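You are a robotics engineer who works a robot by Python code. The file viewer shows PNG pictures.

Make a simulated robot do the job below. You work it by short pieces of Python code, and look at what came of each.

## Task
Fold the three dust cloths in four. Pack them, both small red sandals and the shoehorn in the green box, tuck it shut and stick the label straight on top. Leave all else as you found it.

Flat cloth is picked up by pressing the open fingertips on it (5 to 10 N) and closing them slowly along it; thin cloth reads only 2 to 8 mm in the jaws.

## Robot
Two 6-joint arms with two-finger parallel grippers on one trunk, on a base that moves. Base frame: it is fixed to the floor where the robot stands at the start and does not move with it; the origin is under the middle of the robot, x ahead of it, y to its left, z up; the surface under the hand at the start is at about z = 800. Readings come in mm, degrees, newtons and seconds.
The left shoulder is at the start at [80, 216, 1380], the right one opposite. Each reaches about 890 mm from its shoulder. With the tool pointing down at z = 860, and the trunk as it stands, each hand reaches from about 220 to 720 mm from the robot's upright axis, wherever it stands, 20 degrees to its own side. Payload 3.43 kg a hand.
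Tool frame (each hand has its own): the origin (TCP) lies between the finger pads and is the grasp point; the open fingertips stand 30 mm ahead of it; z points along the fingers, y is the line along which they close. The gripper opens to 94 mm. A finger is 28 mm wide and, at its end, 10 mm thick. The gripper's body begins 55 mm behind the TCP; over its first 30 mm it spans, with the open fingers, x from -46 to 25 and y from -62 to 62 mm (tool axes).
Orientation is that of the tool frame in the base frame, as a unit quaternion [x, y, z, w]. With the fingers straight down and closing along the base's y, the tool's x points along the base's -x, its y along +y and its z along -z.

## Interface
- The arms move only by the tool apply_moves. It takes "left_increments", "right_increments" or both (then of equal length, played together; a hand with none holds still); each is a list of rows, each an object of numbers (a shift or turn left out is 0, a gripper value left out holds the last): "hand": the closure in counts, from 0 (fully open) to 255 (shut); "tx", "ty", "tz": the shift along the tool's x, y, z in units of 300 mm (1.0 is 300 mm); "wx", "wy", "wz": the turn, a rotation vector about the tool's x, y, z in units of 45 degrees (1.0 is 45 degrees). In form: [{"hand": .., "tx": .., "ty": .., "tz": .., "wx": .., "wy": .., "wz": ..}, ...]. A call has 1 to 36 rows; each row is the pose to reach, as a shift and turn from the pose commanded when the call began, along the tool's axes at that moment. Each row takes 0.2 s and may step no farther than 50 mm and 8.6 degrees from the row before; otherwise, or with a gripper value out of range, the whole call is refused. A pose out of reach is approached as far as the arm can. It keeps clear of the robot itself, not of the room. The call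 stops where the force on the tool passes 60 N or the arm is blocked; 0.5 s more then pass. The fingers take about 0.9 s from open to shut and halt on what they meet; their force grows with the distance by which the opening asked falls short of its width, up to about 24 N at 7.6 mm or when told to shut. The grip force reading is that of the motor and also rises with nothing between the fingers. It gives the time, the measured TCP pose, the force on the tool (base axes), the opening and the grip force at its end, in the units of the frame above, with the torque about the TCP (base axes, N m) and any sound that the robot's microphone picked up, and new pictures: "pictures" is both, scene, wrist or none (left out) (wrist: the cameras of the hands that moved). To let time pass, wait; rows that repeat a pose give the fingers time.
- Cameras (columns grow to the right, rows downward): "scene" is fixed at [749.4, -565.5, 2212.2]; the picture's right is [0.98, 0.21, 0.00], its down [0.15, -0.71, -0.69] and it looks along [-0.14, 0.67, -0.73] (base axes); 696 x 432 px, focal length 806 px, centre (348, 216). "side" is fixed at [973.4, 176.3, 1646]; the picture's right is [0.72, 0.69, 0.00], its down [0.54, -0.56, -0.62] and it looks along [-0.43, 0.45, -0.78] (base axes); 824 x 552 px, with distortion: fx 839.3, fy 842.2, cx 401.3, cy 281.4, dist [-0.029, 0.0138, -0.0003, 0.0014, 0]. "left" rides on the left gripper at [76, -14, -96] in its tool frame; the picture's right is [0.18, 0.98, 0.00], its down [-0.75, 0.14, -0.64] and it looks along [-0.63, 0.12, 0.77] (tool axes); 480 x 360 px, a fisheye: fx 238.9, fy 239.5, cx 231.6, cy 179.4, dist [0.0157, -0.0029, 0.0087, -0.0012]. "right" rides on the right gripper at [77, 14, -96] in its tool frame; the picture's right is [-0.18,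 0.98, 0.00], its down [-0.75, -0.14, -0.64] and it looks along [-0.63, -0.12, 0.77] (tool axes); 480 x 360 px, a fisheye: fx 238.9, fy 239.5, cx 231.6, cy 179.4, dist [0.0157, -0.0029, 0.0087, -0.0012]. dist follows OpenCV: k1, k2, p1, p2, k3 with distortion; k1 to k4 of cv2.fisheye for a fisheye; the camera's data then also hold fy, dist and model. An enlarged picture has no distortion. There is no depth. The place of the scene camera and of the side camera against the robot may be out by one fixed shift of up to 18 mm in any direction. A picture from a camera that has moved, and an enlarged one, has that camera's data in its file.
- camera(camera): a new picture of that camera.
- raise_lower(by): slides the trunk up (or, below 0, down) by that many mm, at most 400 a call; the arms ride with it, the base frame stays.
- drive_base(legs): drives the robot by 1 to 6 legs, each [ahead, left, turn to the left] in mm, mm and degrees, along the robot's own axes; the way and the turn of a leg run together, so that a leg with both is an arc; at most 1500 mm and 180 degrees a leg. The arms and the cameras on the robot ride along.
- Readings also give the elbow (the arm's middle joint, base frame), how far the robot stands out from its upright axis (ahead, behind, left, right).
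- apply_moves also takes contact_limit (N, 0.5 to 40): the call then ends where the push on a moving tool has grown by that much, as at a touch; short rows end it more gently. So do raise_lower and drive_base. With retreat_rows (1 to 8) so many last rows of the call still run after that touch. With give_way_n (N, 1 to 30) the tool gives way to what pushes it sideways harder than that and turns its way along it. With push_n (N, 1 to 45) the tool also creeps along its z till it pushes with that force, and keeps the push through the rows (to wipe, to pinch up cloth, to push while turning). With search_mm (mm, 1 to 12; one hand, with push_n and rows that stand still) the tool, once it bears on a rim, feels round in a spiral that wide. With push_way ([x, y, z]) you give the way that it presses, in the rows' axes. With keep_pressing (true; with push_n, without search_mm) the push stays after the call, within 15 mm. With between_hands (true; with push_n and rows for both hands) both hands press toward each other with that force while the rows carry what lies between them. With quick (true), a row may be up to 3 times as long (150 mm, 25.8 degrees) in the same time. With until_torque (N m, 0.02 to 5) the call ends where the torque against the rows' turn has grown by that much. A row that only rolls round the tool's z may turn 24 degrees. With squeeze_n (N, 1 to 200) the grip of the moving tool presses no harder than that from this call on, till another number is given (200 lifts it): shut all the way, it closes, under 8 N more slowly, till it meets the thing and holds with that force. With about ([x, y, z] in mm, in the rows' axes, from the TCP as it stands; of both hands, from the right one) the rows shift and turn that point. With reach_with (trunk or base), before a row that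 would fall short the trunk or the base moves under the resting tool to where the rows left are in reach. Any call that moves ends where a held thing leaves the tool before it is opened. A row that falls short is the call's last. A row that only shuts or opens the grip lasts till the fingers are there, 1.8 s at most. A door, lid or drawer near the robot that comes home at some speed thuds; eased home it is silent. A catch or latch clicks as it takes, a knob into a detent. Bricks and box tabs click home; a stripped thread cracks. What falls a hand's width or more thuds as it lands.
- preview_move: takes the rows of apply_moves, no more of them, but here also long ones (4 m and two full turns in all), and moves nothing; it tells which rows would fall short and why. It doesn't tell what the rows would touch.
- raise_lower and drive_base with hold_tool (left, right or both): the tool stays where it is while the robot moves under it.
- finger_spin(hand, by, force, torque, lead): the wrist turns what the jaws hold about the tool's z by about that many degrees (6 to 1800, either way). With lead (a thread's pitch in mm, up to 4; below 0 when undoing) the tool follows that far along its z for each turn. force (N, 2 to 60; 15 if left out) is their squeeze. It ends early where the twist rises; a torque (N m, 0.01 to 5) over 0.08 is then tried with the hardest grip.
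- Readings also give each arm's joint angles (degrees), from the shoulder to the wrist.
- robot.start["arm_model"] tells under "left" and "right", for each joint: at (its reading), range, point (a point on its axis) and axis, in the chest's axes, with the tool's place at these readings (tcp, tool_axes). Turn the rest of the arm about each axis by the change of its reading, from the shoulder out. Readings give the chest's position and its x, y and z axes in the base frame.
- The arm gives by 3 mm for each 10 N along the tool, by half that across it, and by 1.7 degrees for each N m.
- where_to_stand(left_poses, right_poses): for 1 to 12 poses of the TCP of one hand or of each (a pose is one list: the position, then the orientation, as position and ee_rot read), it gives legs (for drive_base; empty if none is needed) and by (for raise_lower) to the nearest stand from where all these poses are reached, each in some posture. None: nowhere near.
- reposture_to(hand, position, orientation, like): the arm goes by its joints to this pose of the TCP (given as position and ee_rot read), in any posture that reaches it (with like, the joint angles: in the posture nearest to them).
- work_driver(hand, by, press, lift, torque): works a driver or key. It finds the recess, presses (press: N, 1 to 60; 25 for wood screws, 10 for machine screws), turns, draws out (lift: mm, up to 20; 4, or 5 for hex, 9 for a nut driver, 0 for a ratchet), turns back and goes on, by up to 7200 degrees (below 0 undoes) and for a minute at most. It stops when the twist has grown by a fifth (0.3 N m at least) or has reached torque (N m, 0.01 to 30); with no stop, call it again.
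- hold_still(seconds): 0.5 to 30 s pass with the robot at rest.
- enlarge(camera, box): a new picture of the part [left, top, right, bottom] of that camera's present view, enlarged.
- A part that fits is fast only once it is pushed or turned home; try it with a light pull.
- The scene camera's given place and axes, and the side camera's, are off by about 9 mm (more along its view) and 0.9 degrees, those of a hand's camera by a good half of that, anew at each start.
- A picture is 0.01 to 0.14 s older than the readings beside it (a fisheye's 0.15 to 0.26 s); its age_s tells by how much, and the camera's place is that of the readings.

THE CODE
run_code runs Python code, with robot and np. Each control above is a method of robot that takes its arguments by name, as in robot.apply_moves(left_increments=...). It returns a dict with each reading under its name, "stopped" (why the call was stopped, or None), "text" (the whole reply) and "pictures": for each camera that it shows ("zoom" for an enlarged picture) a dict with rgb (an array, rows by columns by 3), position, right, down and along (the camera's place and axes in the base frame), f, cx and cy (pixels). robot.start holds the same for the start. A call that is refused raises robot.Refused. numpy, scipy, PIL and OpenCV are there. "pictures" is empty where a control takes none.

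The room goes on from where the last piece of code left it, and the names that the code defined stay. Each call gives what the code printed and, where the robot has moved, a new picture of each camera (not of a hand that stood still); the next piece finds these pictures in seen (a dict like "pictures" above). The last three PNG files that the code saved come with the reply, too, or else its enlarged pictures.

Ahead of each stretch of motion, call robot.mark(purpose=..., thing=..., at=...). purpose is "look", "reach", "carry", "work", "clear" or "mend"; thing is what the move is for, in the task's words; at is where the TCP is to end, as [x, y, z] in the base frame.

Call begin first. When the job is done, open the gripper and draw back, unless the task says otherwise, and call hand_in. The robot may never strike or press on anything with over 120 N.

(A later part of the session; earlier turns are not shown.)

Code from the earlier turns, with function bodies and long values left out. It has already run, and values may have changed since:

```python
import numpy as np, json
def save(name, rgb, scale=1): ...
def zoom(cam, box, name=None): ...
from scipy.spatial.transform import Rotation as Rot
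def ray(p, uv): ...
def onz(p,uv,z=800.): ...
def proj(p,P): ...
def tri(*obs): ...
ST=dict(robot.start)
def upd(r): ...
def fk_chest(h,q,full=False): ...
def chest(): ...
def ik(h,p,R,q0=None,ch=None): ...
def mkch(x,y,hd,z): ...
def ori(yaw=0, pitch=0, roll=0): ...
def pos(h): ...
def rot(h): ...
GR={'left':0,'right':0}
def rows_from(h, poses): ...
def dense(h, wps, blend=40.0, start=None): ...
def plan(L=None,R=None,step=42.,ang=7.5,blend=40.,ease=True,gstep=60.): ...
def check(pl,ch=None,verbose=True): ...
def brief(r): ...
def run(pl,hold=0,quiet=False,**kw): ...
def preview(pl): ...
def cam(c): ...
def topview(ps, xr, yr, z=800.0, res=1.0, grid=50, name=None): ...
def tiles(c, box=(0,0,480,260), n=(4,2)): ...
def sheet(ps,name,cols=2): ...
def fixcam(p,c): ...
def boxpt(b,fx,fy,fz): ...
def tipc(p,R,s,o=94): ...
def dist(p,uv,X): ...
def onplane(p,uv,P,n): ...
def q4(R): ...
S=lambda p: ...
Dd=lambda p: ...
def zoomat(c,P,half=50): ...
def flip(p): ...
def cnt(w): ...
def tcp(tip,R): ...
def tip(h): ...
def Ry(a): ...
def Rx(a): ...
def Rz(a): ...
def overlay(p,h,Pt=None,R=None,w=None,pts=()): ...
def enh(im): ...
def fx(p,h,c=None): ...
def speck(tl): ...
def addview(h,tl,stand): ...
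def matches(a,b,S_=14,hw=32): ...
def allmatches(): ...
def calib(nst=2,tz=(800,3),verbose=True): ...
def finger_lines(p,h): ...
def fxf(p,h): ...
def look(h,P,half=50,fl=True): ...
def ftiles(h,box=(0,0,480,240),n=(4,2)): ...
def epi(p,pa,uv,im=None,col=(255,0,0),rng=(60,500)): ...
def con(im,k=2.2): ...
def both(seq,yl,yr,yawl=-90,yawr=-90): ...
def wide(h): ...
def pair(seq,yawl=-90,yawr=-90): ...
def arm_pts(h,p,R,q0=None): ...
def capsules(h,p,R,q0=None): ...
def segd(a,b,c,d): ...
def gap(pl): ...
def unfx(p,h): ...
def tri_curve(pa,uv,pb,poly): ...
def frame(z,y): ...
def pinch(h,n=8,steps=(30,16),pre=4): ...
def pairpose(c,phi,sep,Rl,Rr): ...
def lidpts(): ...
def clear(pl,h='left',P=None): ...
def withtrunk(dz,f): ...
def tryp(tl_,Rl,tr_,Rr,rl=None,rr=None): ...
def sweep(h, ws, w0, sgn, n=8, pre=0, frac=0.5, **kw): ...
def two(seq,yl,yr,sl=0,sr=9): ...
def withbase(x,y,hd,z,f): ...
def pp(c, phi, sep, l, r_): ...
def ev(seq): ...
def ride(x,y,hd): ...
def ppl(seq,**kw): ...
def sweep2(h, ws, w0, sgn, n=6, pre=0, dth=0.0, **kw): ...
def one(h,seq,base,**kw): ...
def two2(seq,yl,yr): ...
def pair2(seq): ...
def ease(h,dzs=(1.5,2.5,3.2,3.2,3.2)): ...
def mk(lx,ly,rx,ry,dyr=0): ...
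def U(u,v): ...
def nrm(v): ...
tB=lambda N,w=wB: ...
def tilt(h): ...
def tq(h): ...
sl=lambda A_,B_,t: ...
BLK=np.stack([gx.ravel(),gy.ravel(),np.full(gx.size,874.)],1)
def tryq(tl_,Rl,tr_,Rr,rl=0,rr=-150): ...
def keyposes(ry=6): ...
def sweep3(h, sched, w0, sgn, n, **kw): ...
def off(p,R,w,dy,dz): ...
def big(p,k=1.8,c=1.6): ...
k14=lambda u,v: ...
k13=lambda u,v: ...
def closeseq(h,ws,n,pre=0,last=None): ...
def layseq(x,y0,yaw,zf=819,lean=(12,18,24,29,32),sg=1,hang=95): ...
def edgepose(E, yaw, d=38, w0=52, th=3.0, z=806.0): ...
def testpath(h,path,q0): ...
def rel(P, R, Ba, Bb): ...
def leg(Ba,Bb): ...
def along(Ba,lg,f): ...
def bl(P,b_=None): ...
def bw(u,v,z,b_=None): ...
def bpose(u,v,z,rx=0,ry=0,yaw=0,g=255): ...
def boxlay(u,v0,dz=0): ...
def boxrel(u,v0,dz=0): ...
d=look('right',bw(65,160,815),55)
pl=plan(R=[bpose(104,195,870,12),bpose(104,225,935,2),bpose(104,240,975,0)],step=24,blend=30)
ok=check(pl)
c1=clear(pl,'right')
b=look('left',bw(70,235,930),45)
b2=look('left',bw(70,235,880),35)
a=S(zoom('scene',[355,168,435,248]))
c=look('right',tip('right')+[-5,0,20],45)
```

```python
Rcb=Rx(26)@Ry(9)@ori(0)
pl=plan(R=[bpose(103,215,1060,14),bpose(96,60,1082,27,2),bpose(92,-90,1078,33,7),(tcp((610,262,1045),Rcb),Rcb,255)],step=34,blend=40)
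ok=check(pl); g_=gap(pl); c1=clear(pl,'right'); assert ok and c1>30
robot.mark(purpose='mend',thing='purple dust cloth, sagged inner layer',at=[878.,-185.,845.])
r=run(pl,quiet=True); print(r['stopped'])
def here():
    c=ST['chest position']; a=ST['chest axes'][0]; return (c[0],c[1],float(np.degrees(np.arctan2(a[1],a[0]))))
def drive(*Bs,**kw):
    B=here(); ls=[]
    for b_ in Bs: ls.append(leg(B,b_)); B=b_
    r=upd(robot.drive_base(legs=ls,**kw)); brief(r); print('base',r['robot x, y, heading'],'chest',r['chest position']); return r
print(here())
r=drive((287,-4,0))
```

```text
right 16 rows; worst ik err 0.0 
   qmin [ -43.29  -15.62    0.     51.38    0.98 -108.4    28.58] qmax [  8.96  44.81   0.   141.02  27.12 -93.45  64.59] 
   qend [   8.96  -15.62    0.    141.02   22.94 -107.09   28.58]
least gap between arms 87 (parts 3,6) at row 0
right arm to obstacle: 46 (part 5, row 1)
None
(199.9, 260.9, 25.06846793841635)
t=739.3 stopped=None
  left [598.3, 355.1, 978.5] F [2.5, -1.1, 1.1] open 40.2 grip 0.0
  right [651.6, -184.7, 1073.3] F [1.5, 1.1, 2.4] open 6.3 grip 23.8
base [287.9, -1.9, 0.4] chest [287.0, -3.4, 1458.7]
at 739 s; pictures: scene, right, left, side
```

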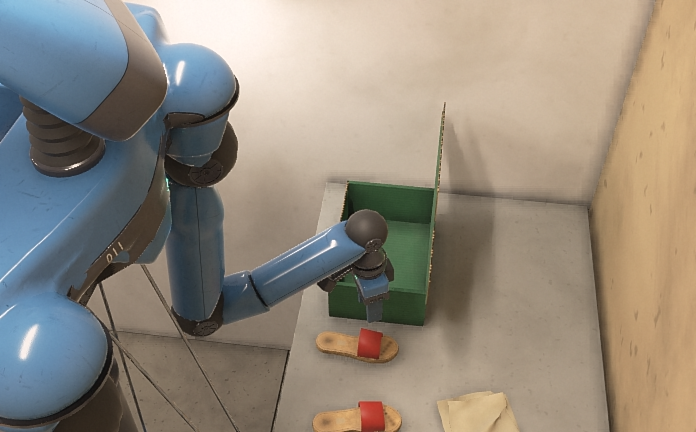

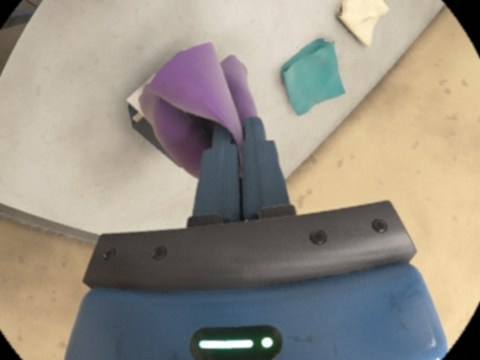

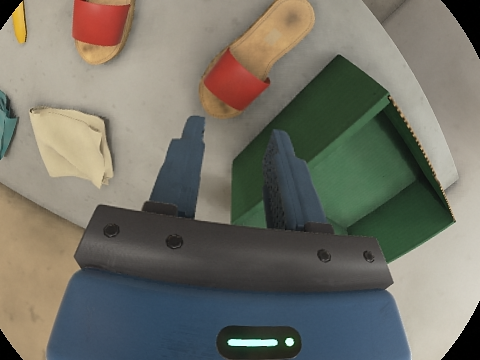

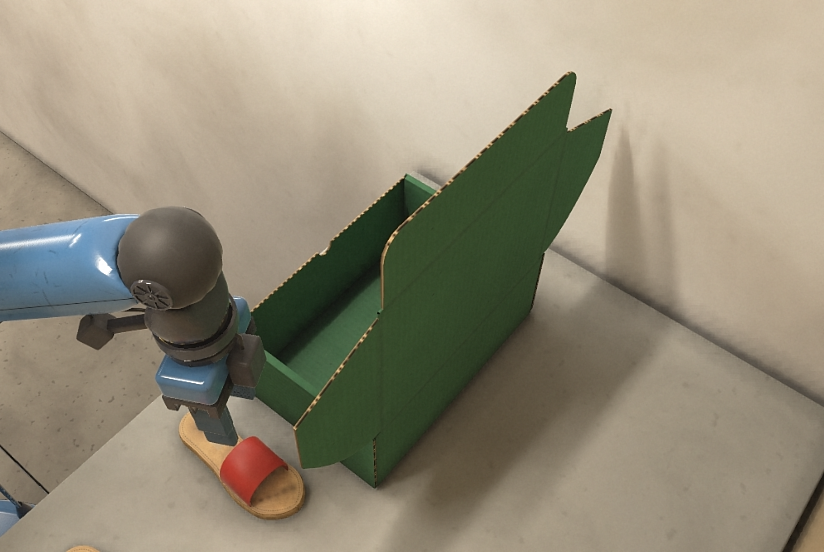

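```python
Rl=ori(-15,15); R1=Rx(14)@Ry(18)@ori(-10); R2=Rx(2)@Ry(8)@ori(0)
pl=plan(L=[(tcp((635,215,950),ori(15,8)),ori(15,8),cnt(45)),(tcp((760,60,935),Rl),Rl,cnt(50))],
        R=[(tcp((800,-130,1050),R1),R1,255),(tcp((890,-150,1000),R2),R2,255)],step=34)
ok=check(pl); g_=gap(pl); c1=clear(pl); assert ok and g_>30 and c1>35
r=run(pl)
b=look('left',(890,-150,930),75); c=look('right',(880,-150,950),100)
sheet([con(b,1.4),con(c,1.4)],'s.png')
```

```text
left 12 rows; worst ik err 0.0 
   qmin [ -22.51  -17.46    0.    106.29   -2.37 -108.57    0.38] qmax [ 28.02   1.92   0.   128.72  -0.02 -93.28  15.91] 
   qend [-22.51   1.92   0.   106.29  -1.79 -93.28   6.92]
right 12 rows; worst ik err 0.0 
   qmin [  -6.75  -12.24    0.     87.74    0.92 -108.63    7.44] qmax [   6.68   24.8     0.    139.11   21.57 -104.37   28.92] 
   qend [  -6.75   24.8     0.     87.74    0.92 -104.37    7.44]
least gap between arms 132 (parts 3,6) at row 11
left arm to obstacle: 56 (part 5, row 0)
t=745.1 stopped=None
  left [752.7, 63.6, 964.1] F [0.4, 1.2, 0.4] open 50.1 grip 0.0
  right [885.3, -148.9, 1029.8] F [-0.3, -1.2, -0.4] open 6.3 grip 24.0
at 745 s; pictures: scene, right, left, side, s.png
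```

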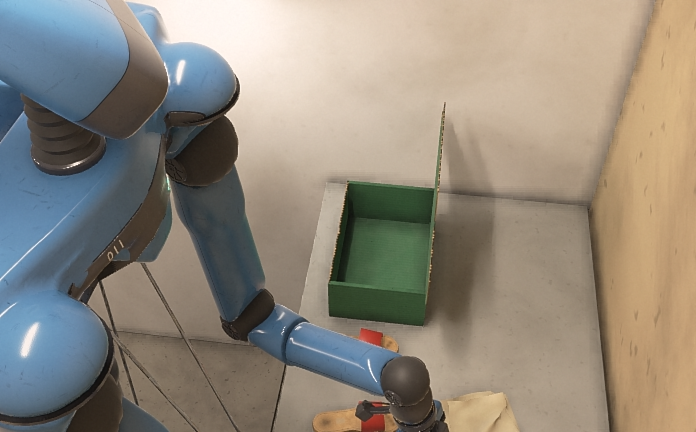

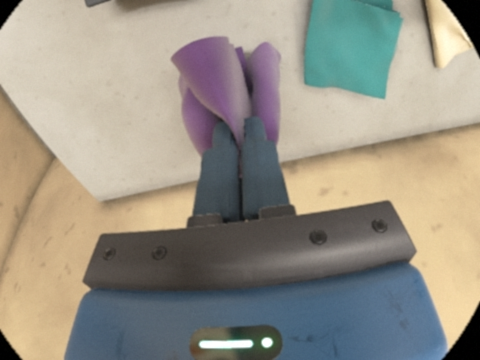

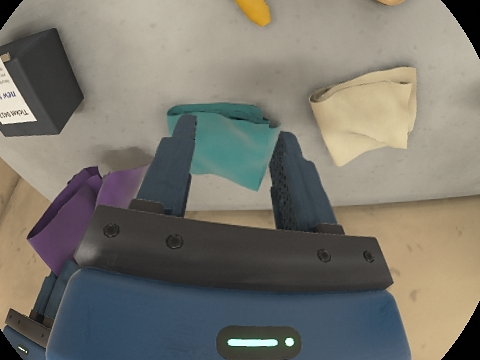

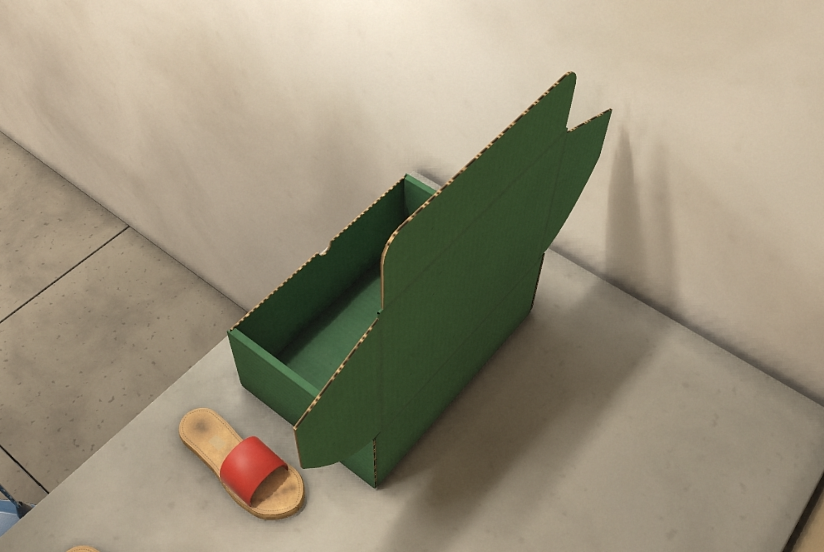

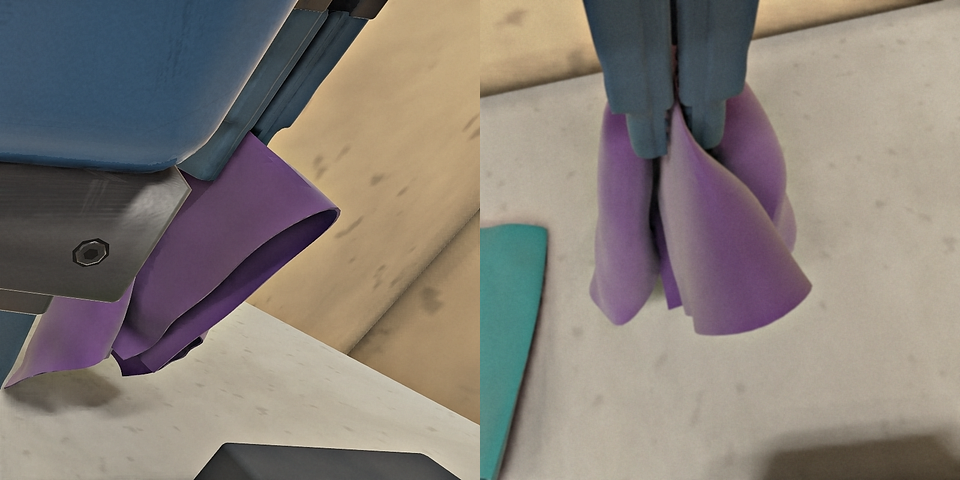

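```python
def P_(t,R,g=255): return (tcp(t,R),R,g)
sq=[P_((940,-80,975),Rx(8)@Ry(5)@ori(0)),P_((930,-85,930),Rx(12)@Ry(3)@ori(0)),P_((915,-105,893),Rx(17)@ori(0)),P_((900,-140,858),Rx(23)@ori(0)),P_((886,-182,824),Rx(26)@ori(0))]
pl=plan(R=sq,step=20,blend=25)
ok=check(pl); g_=gap(pl); clear(pl,'right',BLK); assert ok and g_>25
r=run(pl)
b=look('left',(880,-130,810),60); c=look('right',(870,-140,810),130)
sheet([con(b,1.4),con(c,1.4)],'s.png')
```

```text
right 16 rows; worst ik err 0.0 
   qmin [  -9.9    25.74    0.     33.5     1.6  -103.47  -16.17] qmax [  7.81  35.33   0.    85.72  26.83 -74.27  11.39] 
   qend [  7.81  35.33   0.    33.5   26.83 -74.27 -16.17]
least gap between arms 110 (parts 3,6) at row 4
right arm to obstacle: 56 (part 6, row 15)
t=751.6 stopped=None
  left [752.7, 63.5, 964.0] F [0.1, 1.1, 0.5] open 50.1 grip 0.1
  right [886.2, -195.7, 851.5] F [0.5, 0.5, 0.8] open 6.3 grip 23.6
at 752 s; pictures: scene, right, side, s.png
```

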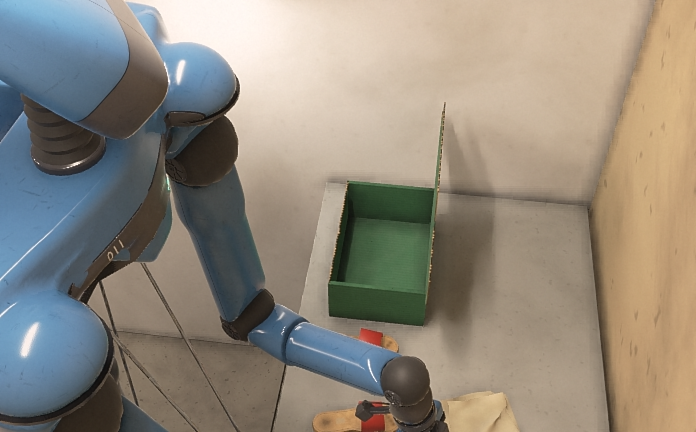

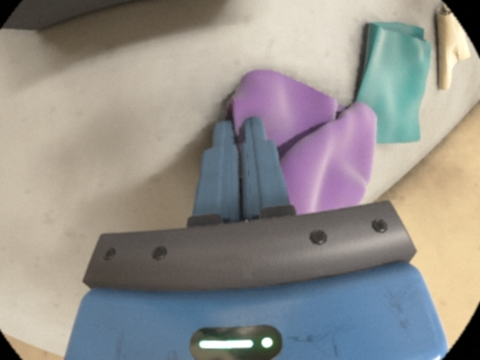

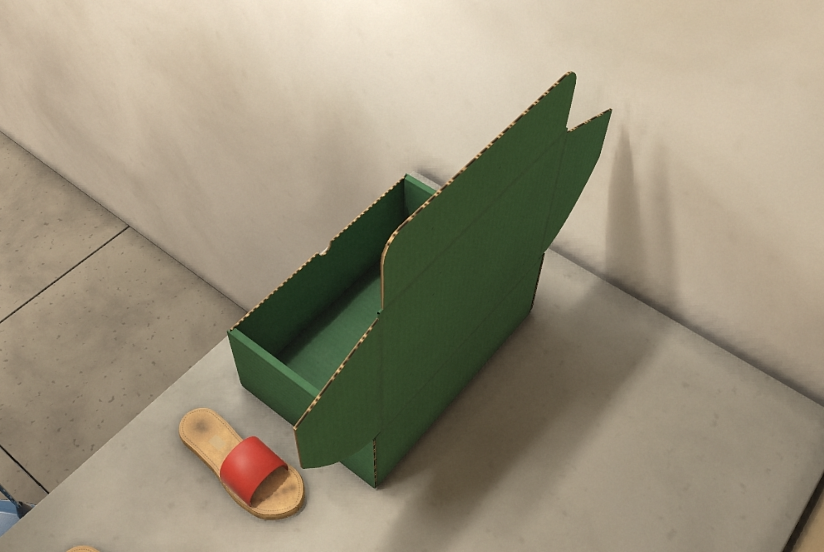

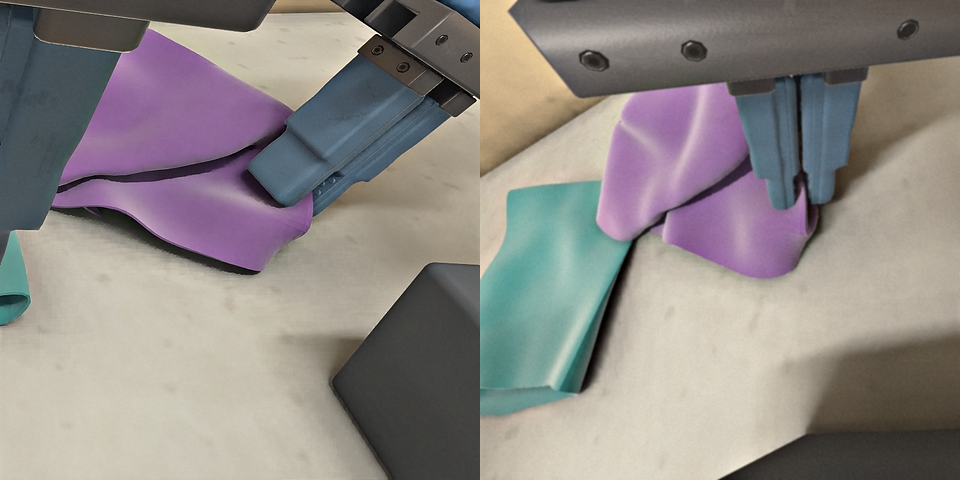

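```python
seq=[((888,-195,828),24,6.3),((890,-212,830),21,6.3),((892,-228,828),19,6.3),((892,-236,826),18,6.3)]
pl={'right':[P_(t,Rx(l)@ori(0),255) for t,l,w in seq]}
seq=[((892,-236,826),18,16),((892,-240,828),18,28),((892,-248,834),16,38),((892,-254,850),13,44),((892,-252,875),9,48),((893,-240,900),6,50),((895,-222,915),3,50),((897,-210,920),1,50)]
pl['right']+=[P_(t,Rx(l)@ori(0),cnt(w)) for t,l,w in seq]
ok=check(pl); clear(pl,'right',BLK); assert ok
r=run(pl)
b=look('left',(900,-170,810),60); c=look('right',(900,-170,810),90)
sheet([con(b,1.5),con(c,1.5)],'s.png')
Rf=fx(cam('right'),'right'); topview([Rf],(780,1060),(-320,0),z=808,res=.5,grid=20,name='t.png');
```

```text
right 12 rows; worst ik err 0.0 
   qmin [  0.01  28.93   0.    34.84   0.99 -95.66 -15.62] qmax [ 10.68  36.17   0.    66.43  24.54 -74.98   0.37] 
   qend [  0.01  29.24   0.    66.43   0.99 -95.66   0.37]
right arm to obstacle: 61 (part 6, row 0)
t=758.1 stopped=None
  left [752.6, 63.9, 964.0] F [0.1, 0.9, 0.5] open 50.1 grip 0.0
  right [896.3, -209.7, 950.3] F [0.4, -1.9, 1.7] open 50.4 grip 0.0
at 758 s; pictures: scene, right, side, s.png, t.png
```

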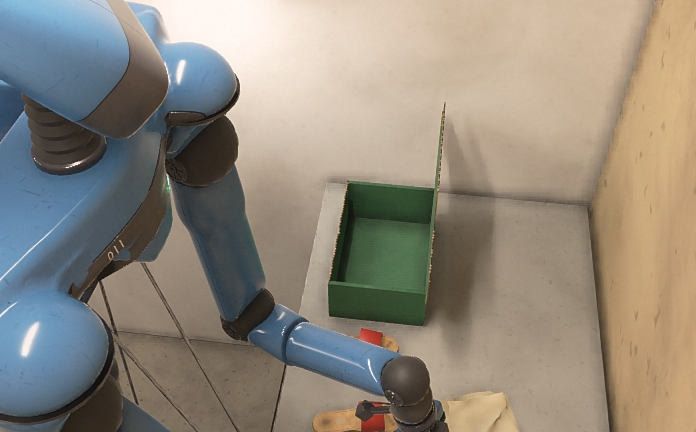

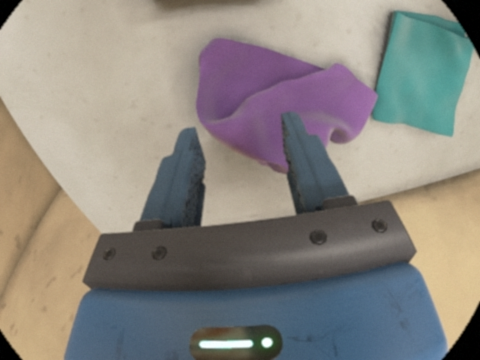

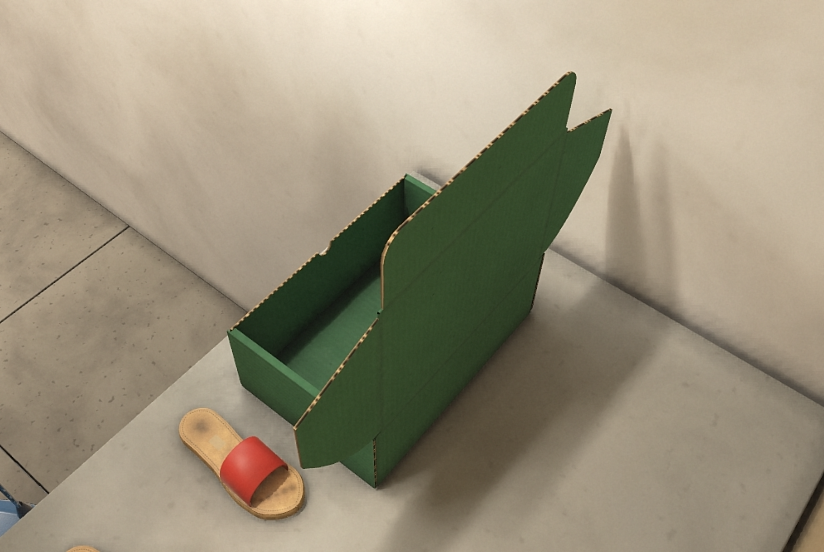

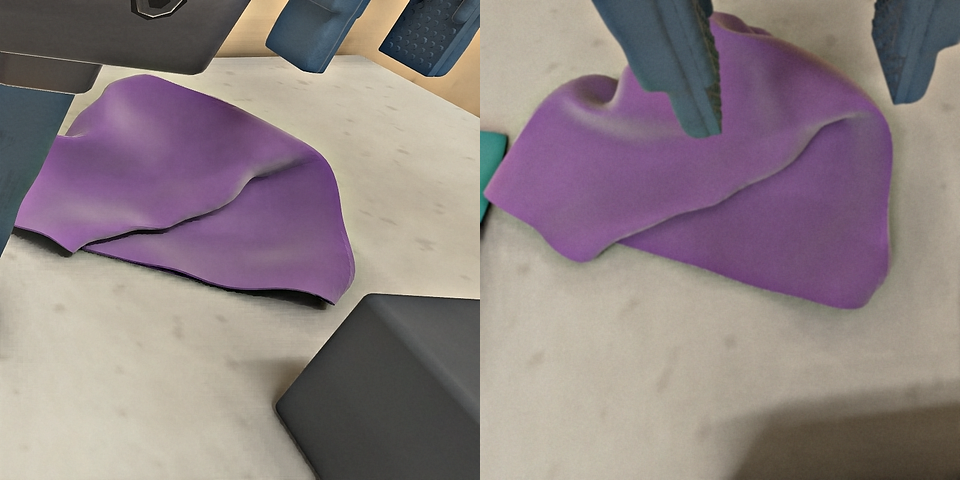

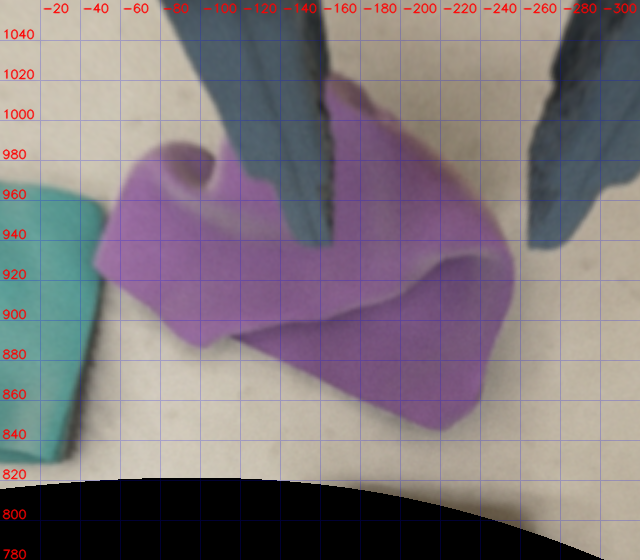

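```python
b=look('left',(895,-105,810),22); b2=look('left',(860,-205,808),22); c=look('right',(915,-75,812),36); d=look('right',(975,-95,812),36); e=look('right',(1005,-175,812),36); f=look('left',(930,-50,812),40)
sheet([con(x,1.7) for x in (b,b2,c,d,e,f)],'s.png',3)
```

```text
at 758 s; pictures: s.png
```

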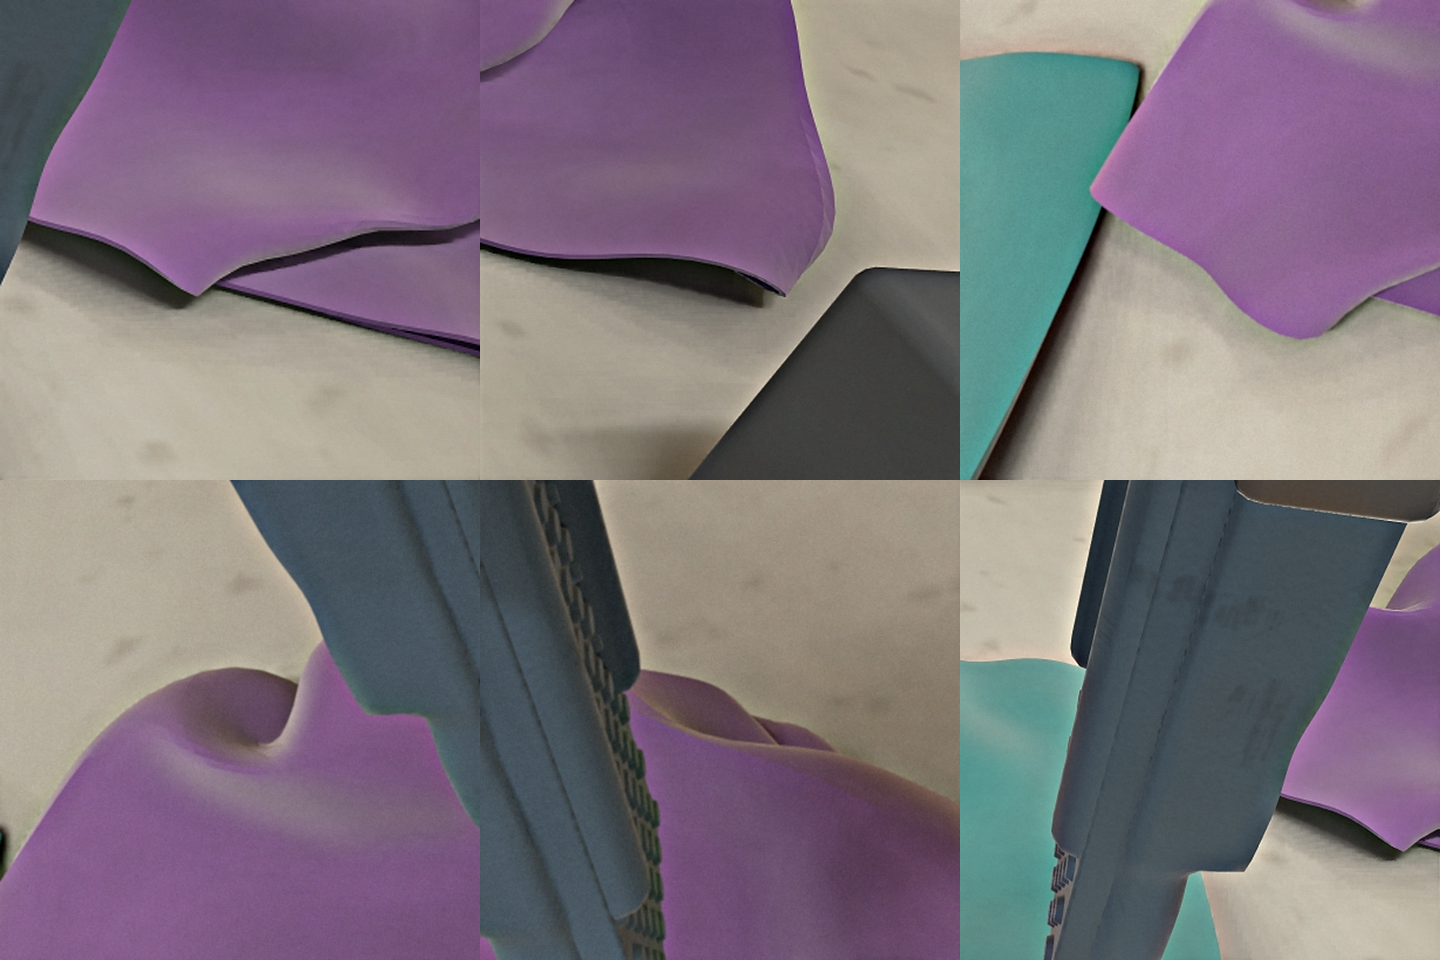

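```python
c=look('right',(855,-215,808),36); save('s.png',con(c,1.7))
for z in (803,808,813): print(z,onz(b2,(305,295),z),onz(b2,(0,245),z),onz(b2,(354,210),z))
```

```text
803 [ 849.43 -228.97  803.  ] [ 865.36 -169.01  803.  ] [ 873.55 -261.55  803.  ]
808 [ 845.26 -222.54  808.  ] [ 860.85 -163.83  808.  ] [ 868.88 -254.42  808.  ]
813 [ 841.1 -216.1  813. ] [ 856.35 -158.66  813.  ] [ 864.2 -247.3  813. ]
at 758 s; pictures: s.png
```

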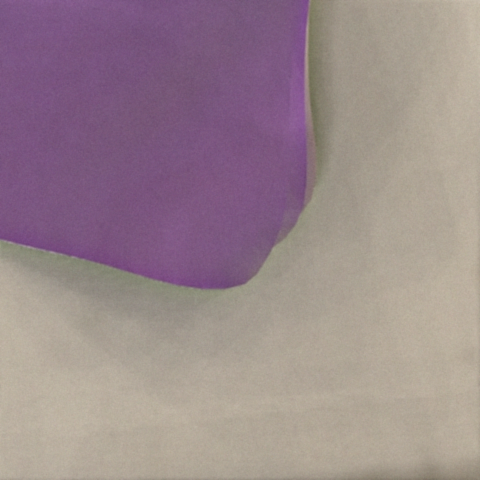

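```python
Mx,e=tri((b2,(305,295)),(c,(238,287))); print(Mx,e)
print(onz(c,(0,240),810),onz(c,(120,270),810),onz(c,(310,100),806))
def edgepose2(E,yaw,sgn,d=32,w0=48,th=2.,z=806.):
    # E: point of the edge; the cloth lies toward the tool's sgn*y; th: moving finger lower
    R=ori(yaw)@Rot.from_rotvec([-sgn*np.radians(th),0,0]).as_matrix(); n=ori(yaw)[:,1]*sgn
    piv=np.array([E[0],E[1],z])+n*d; return piv-R@np.array([0,sgn*w0/2,0]),R
t_,Rr=edgepose2((849.5,-208),70,-1,d=30,w0=46,th=1.5,z=808); print(t_,Rr[:,1],Rr[:,2])
pl=plan(R=[(tcp(t_+[8,0,45],sl(rot('right'),Rr,.85)),sl(rot('right'),Rr,.85),cnt(46)),(tcp(t_,Rr),Rr,cnt(46))],step=26)
check(pl); clear(pl,'right',BLK)
```

```text
[ 844.7  -220.88  809.13] [0.42 0.42]
[ 860.   -180.15  810.  ] [ 851.4  -200.61  810.  ] [ 872.69 -242.3   806.  ]
[ 856.09 -210.4   807.4 ] [-0.94  0.34 -0.03] [ 0.02 -0.01 -1.  ]
right 11 rows; worst ik err 0.0 
   qmin [ -0.66  23.25   0.    55.11  -0.55 -95.17 -68.95] qmax [ -0.15  28.66   0.    66.65   0.71 -77.23  -2.75] 
   qend [ -0.66  23.51   0.    55.11  -0.55 -77.23 -68.95]
right arm to obstacle: 10 (part 4, row 10)
at 758 s; pictures: none, as the robot has not moved
```

```python
robot.mark(purpose='mend',thing='purple dust cloth, folded corner',at=[float(v) for v in pl['right'][-1][0]])
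run(pl,quiet=True)
r=sweep3('right',[(46,1.5),(46,1.5),(46,1.5),(39,1.6),(32,1.8),(25,2.1),(18,2.6),(12,3.),(7,3.5)],46,-1,8)
r=upd(robot.apply_moves(right_increments=[dict(tx=0.,hand=255)],push_n=5)); GR['right']=255; brief(r)
a=look('right',tip('right')+[0,-5,10],60); b=look('left',tip('right')+[0,15,5],35); sheet([con(a,1.5),con(b,1.5)],'s.png')
```

```text
t=762.9 stopped=None
  left [751.6, 64.1, 964.3] F [1.1, 0.1, 1.6] open 50.1 grip 0.0
  right [873.5, -216.3, 834.6] F [-1.0, -1.5, 9.8] open 9.3 grip 10.2
  tip [ 875.29 -216.87  804.66] tilt -3.6 [-0.34 -0.17  0.51]
t=763.5 stopped=None
  left [752.0, 64.0, 964.3] F [1.0, 0.2, 1.7] open 50.1 grip 0.2
  right [874.8, -216.3, 836.7] F [1.1, -0.5, 8.3] open 4.8 grip 15.1
at 764 s; pictures: scene, right, side, s.png
```

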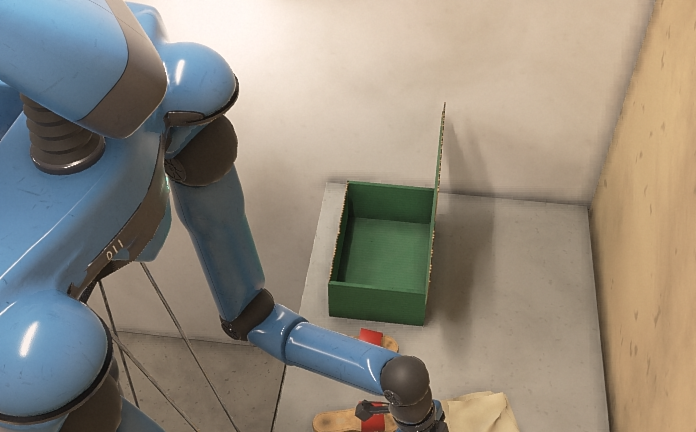

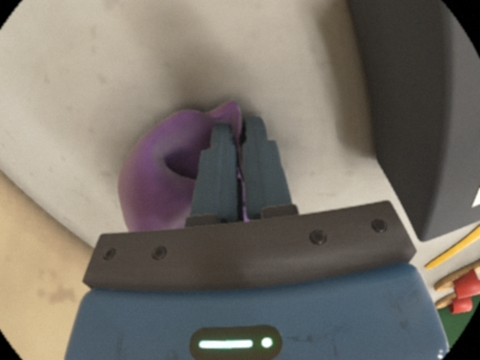

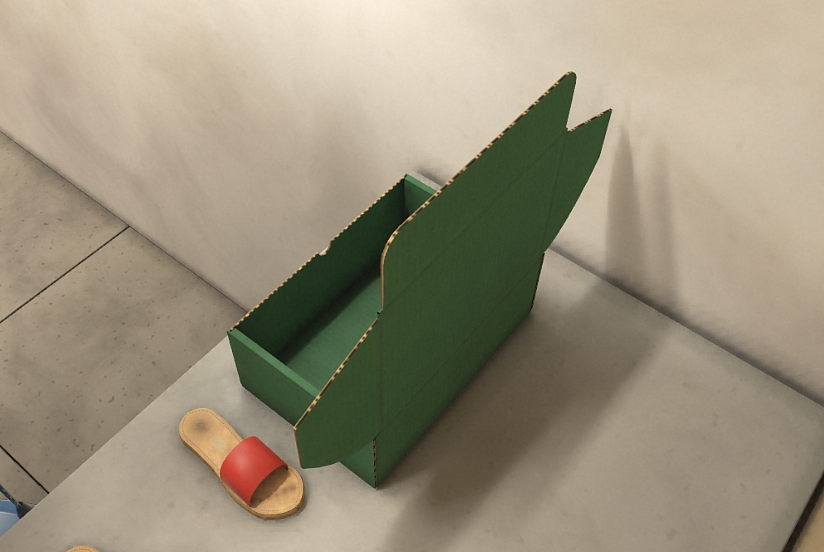

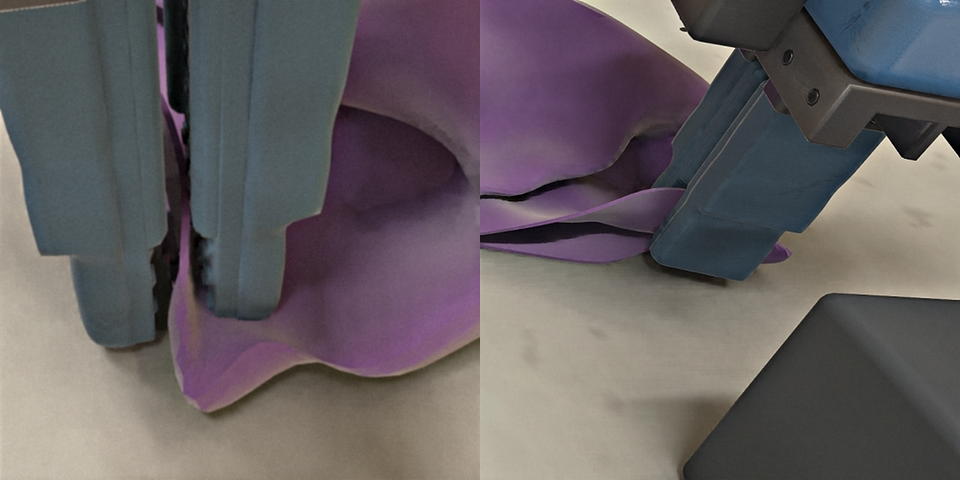

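```python
Rr=Ry(33)@Rx(10)@ori(90); Rl=Rx(-52)@Ry(8)@ori(-90)
pl=plan(L=[P_((820,10,980),sl(rot('left'),Rl,.5),cnt(55)),P_((880,-50,1030),Rl,cnt(60))],
        R=[P_((880,-220,960),Ry(14)@Rx(5)@ori(82)),P_((880,-225,1125),Rr)],step=24)
ok=check(pl); g_=gap(pl); c1=clear(pl); assert ok and g_>30 and c1>35
r=run(pl)
b=look('left',(895,-215,1010),110,fl=False); c=look('right',(890,-200,1020),110)
sheet([con(b,1.5),con(c,1.5)],'s.png')
```

```text
left 15 rows; worst ik err 0.0 
   qmin [-21.95   2.12   0.    80.74  -0.34 -92.33 -73.73] qmax [ -9.92  22.25   0.   106.62  48.74 -81.26   4.35] 
   qend [ -9.92  22.25   0.    80.74  48.74 -82.92 -73.73]
right 15 rows; worst ik err 0.0 
   qmin [  -0.01   15.44    0.     55.25   -0.95 -102.63  -93.14] qmax [  7.62  24.51   0.   118.18  14.29 -74.92 -70.61] 
   qend [   7.62   16.48    0.    118.18   14.29 -102.63  -93.14]
least gap between arms 162 (parts 3,1) at row 0
left arm to obstacle: 155 (part 1, row 14)
t=766.9 stopped=None
  left [876.3, -27.2, 1048.3] F [-0.5, 0.4, 0.6] open 59.1 grip 0.0
  right [865.6, -231.6, 1145.8] F [1.6, -0.2, -0.2] open 3.3 grip 10.9
at 767 s; pictures: scene, right, left, side, s.png
```

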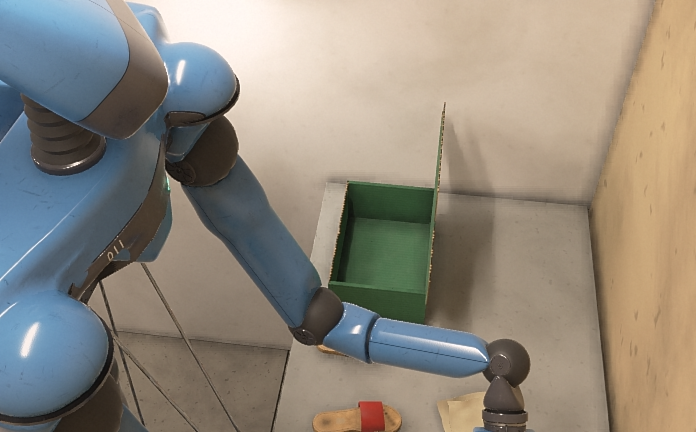

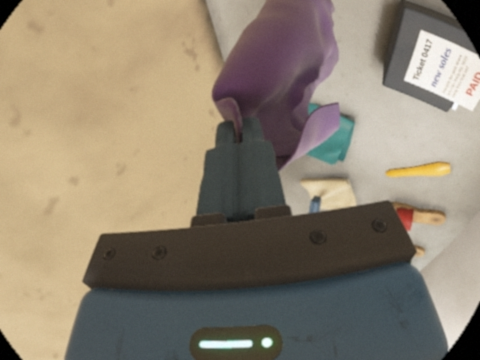

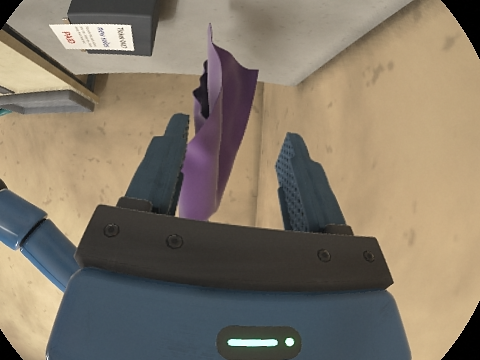

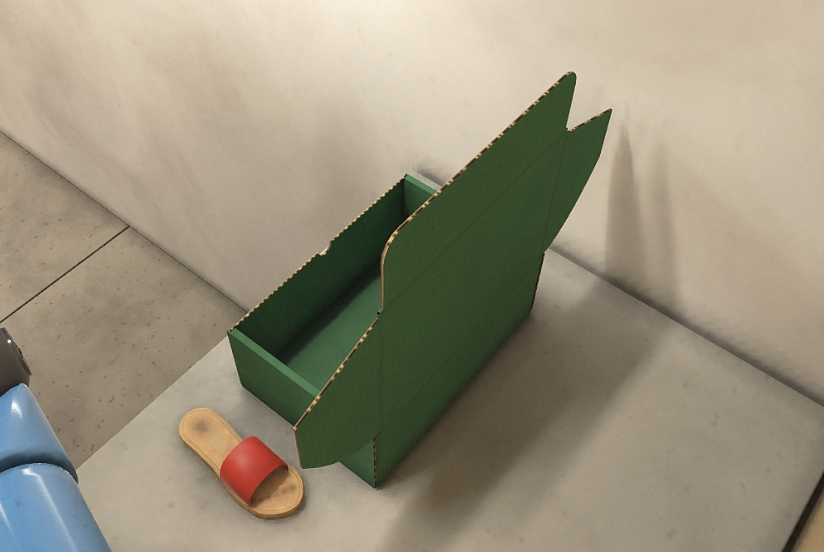

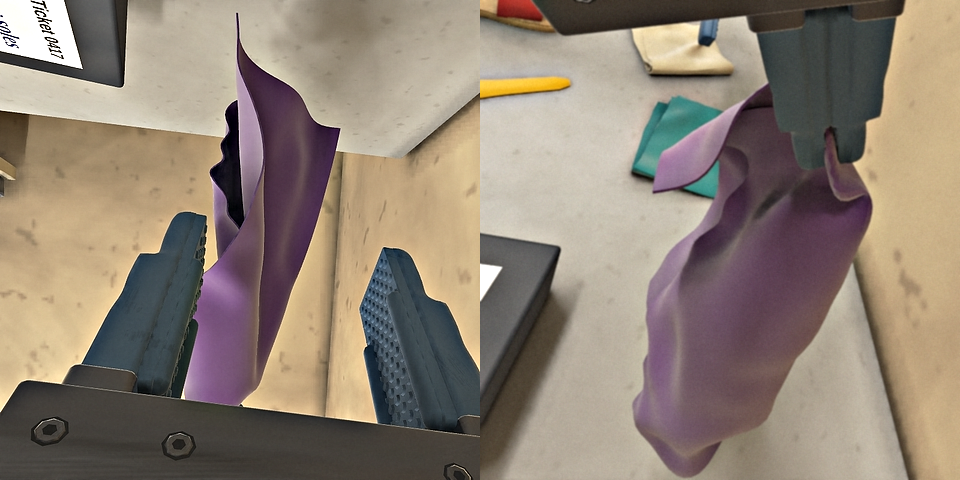

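```python
b=look('left',(875,-205,950),60); b2=look('left',(870,-205,1030),50); c=look('right',(850,-200,1030),55); c2=look('right',(880,-215,900),70)
sheet([np.clip(con(x,1.6)*1.3,0,255) for x in (b,b2,c,c2)],'s.png'); print(tip('right'))
```

```text
[ 881.35 -226.36 1120.81]
at 771 s; pictures: s.png
```

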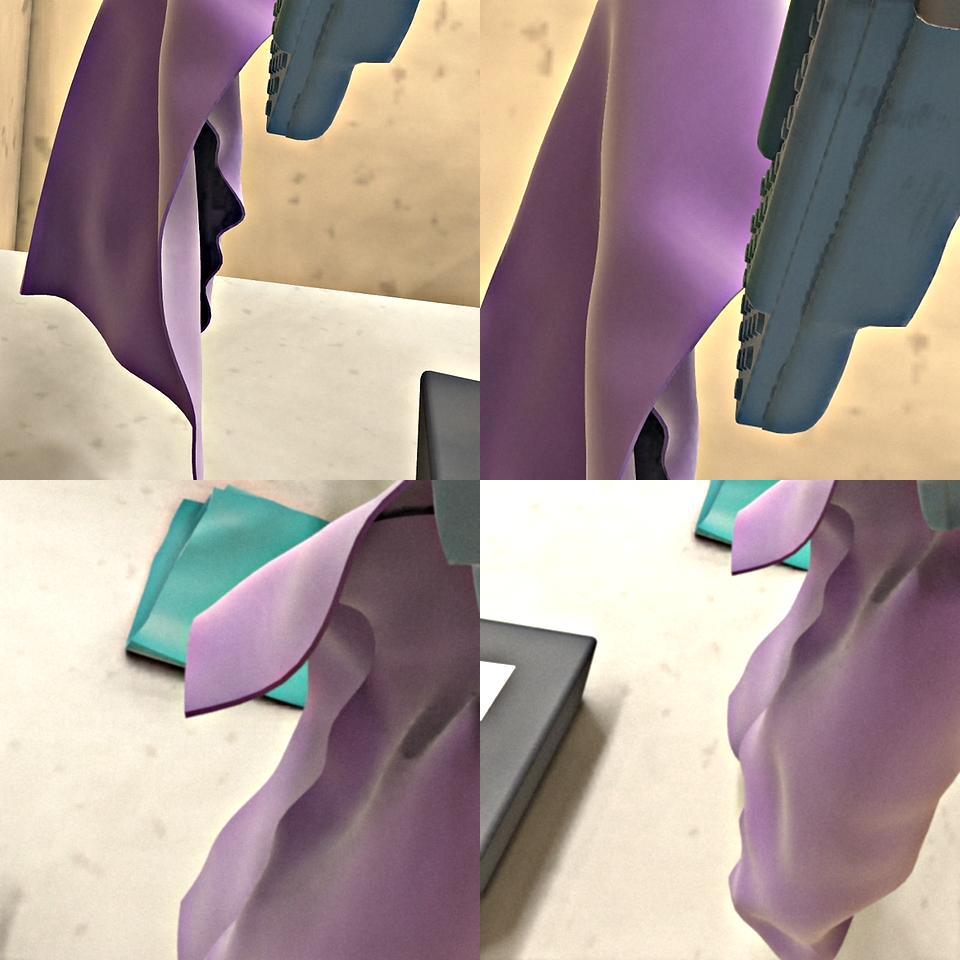

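```python
g0=tip('right')-15*rot('right')[:,2]
for uv in [(186,236),(192,142),(380,18)]:
    o,d=ray(c,uv)
    for s in (130,150,170,190,210,230):
        X=o+d*s; print(uv,s,X,'from grip %.0f'%np.linalg.norm(X-g0),'in b2',proj(b2,X))
```

```text
(186, 236) 130 [ 826.81 -253.07 1101.94] from grip 61 in b2 [371.87  20.88]
(186, 236) 150 [ 829.08 -242.4  1085.18] from grip 67 in b2 [364.13  69.18]
(186, 236) 170 [ 831.34 -231.73 1068.41] from grip 77 in b2 [355.87 120.73]
(186, 236) 190 [ 833.61 -221.06 1051.65] from grip 91 in b2 [347.04 175.86]
(186, 236) 210 [ 835.88 -210.38 1034.89] from grip 107 in b2 [337.57 234.96]
(186, 236) 230 [ 838.15 -199.71 1018.12] from grip 124 in b2 [327.4  298.47]
(192, 142) 130 [ 823.9  -242.65 1108.94] from grip 57 in b2 [385.05  -6.57]
(192, 142) 150 [ 825.72 -230.38 1093.25] from grip 62 in b2 [379.64  38.11]
(192, 142) 170 [ 827.54 -218.1  1077.57] from grip 73 in b2 [373.79  86.39]
(192, 142) 190 [ 829.36 -205.83 1061.88] from grip 87 in b2 [367.45 138.73]
(192, 142) 210 [ 831.19 -193.56 1046.19] from grip 103 in b2 [360.55 195.67]
(192, 142) 230 [ 833.01 -181.28 1030.51] from grip 120 in b2 [353.02 257.83]
(380, 18) 130 [ 844.43 -227.62 1128.05] from grip 30 in b2 [320.97 -80.2 ]
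(380, 18) 150 [ 849.41 -213.03 1115.3 ] from grip 34 in b2 [302.2  -49.09]
(380, 18) 170 [ 854.39 -198.45 1102.56] from grip 47 in b2 [281.67 -15.07]
(380, 18) 190 [ 859.36 -183.86 1089.81] from grip 64 in b2 [259.11  22.29]
(380, 18) 210 [ 864.34 -169.27 1077.07] from grip 83 in b2 [234.23  63.53]
(380, 18) 230 [ 869.32 -154.69 1064.32] from grip 101 in b2 [206.63 109.26]
at 771 s; pictures: none, as the robot has not moved
```

```python
Rr=Rx(16)@Ry(27)@ori(-5); Rl=ori(-28,55)
tl=np.array([885,-160,1042.])-95*Rl[:,2]; print(tl)
pl=plan(L=[P_((845,-75,1062),sl(rot('left'),Rl,.5),cnt(55)),P_(tl,Rl,cnt(50))],
        R=[P_((883,-222,1122),sl(rot('right'),Rr,.5)),P_((885,-218,1122),Rr)],step=24,ang=6.5)
ok=check(pl); g_=gap(pl); c1=clear(pl)
```

```text
[ 816.29 -123.47 1096.49]
left 17 rows; worst ik err 0.0 
   qmin [-41.72   5.62   0.    82.9  -12.   -82.14 -71.81] qmax [-10.35  21.14   0.   113.23  48.06 -63.29  12.67] 
   qend [-41.72   7.02   0.   113.18 -12.   -66.4   12.67]
right 17 rows; worst ik err 0.0 
   qmin [   7.38   16.84    0.    113.57   14.15 -107.01  -90.  ] qmax [   8.47   20.07    0.    117.32   18.75 -103.06   10.45] 
   qend [   8.47   20.07    0.    113.57   18.75 -106.92   10.45]
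least gap between arms 63 (parts 3,6) at row 16
left arm to obstacle: 158 (part 1, row 0)
at 771 s; pictures: none, as the robot has not moved
```

```python
assert ok and g_>30
r=run(pl)
b=look('left',(885,-170,1030),75); c=look('right',(885,-180,1040),85)
sheet([np.clip(con(x,1.6)*1.15,0,255) for x in (b,c)],'s.png')
```

```text
t=775.0 stopped=None
  left [794.4, -112.5, 1113.6] F [1.7, 1.1, -0.5] open 50.1 grip 0.1
  right [871.6, -225.5, 1147.1] F [-0.3, -0.5, 0.0] open 3.3 grip 11.1
at 775 s; pictures: scene, right, left, side, s.png
```

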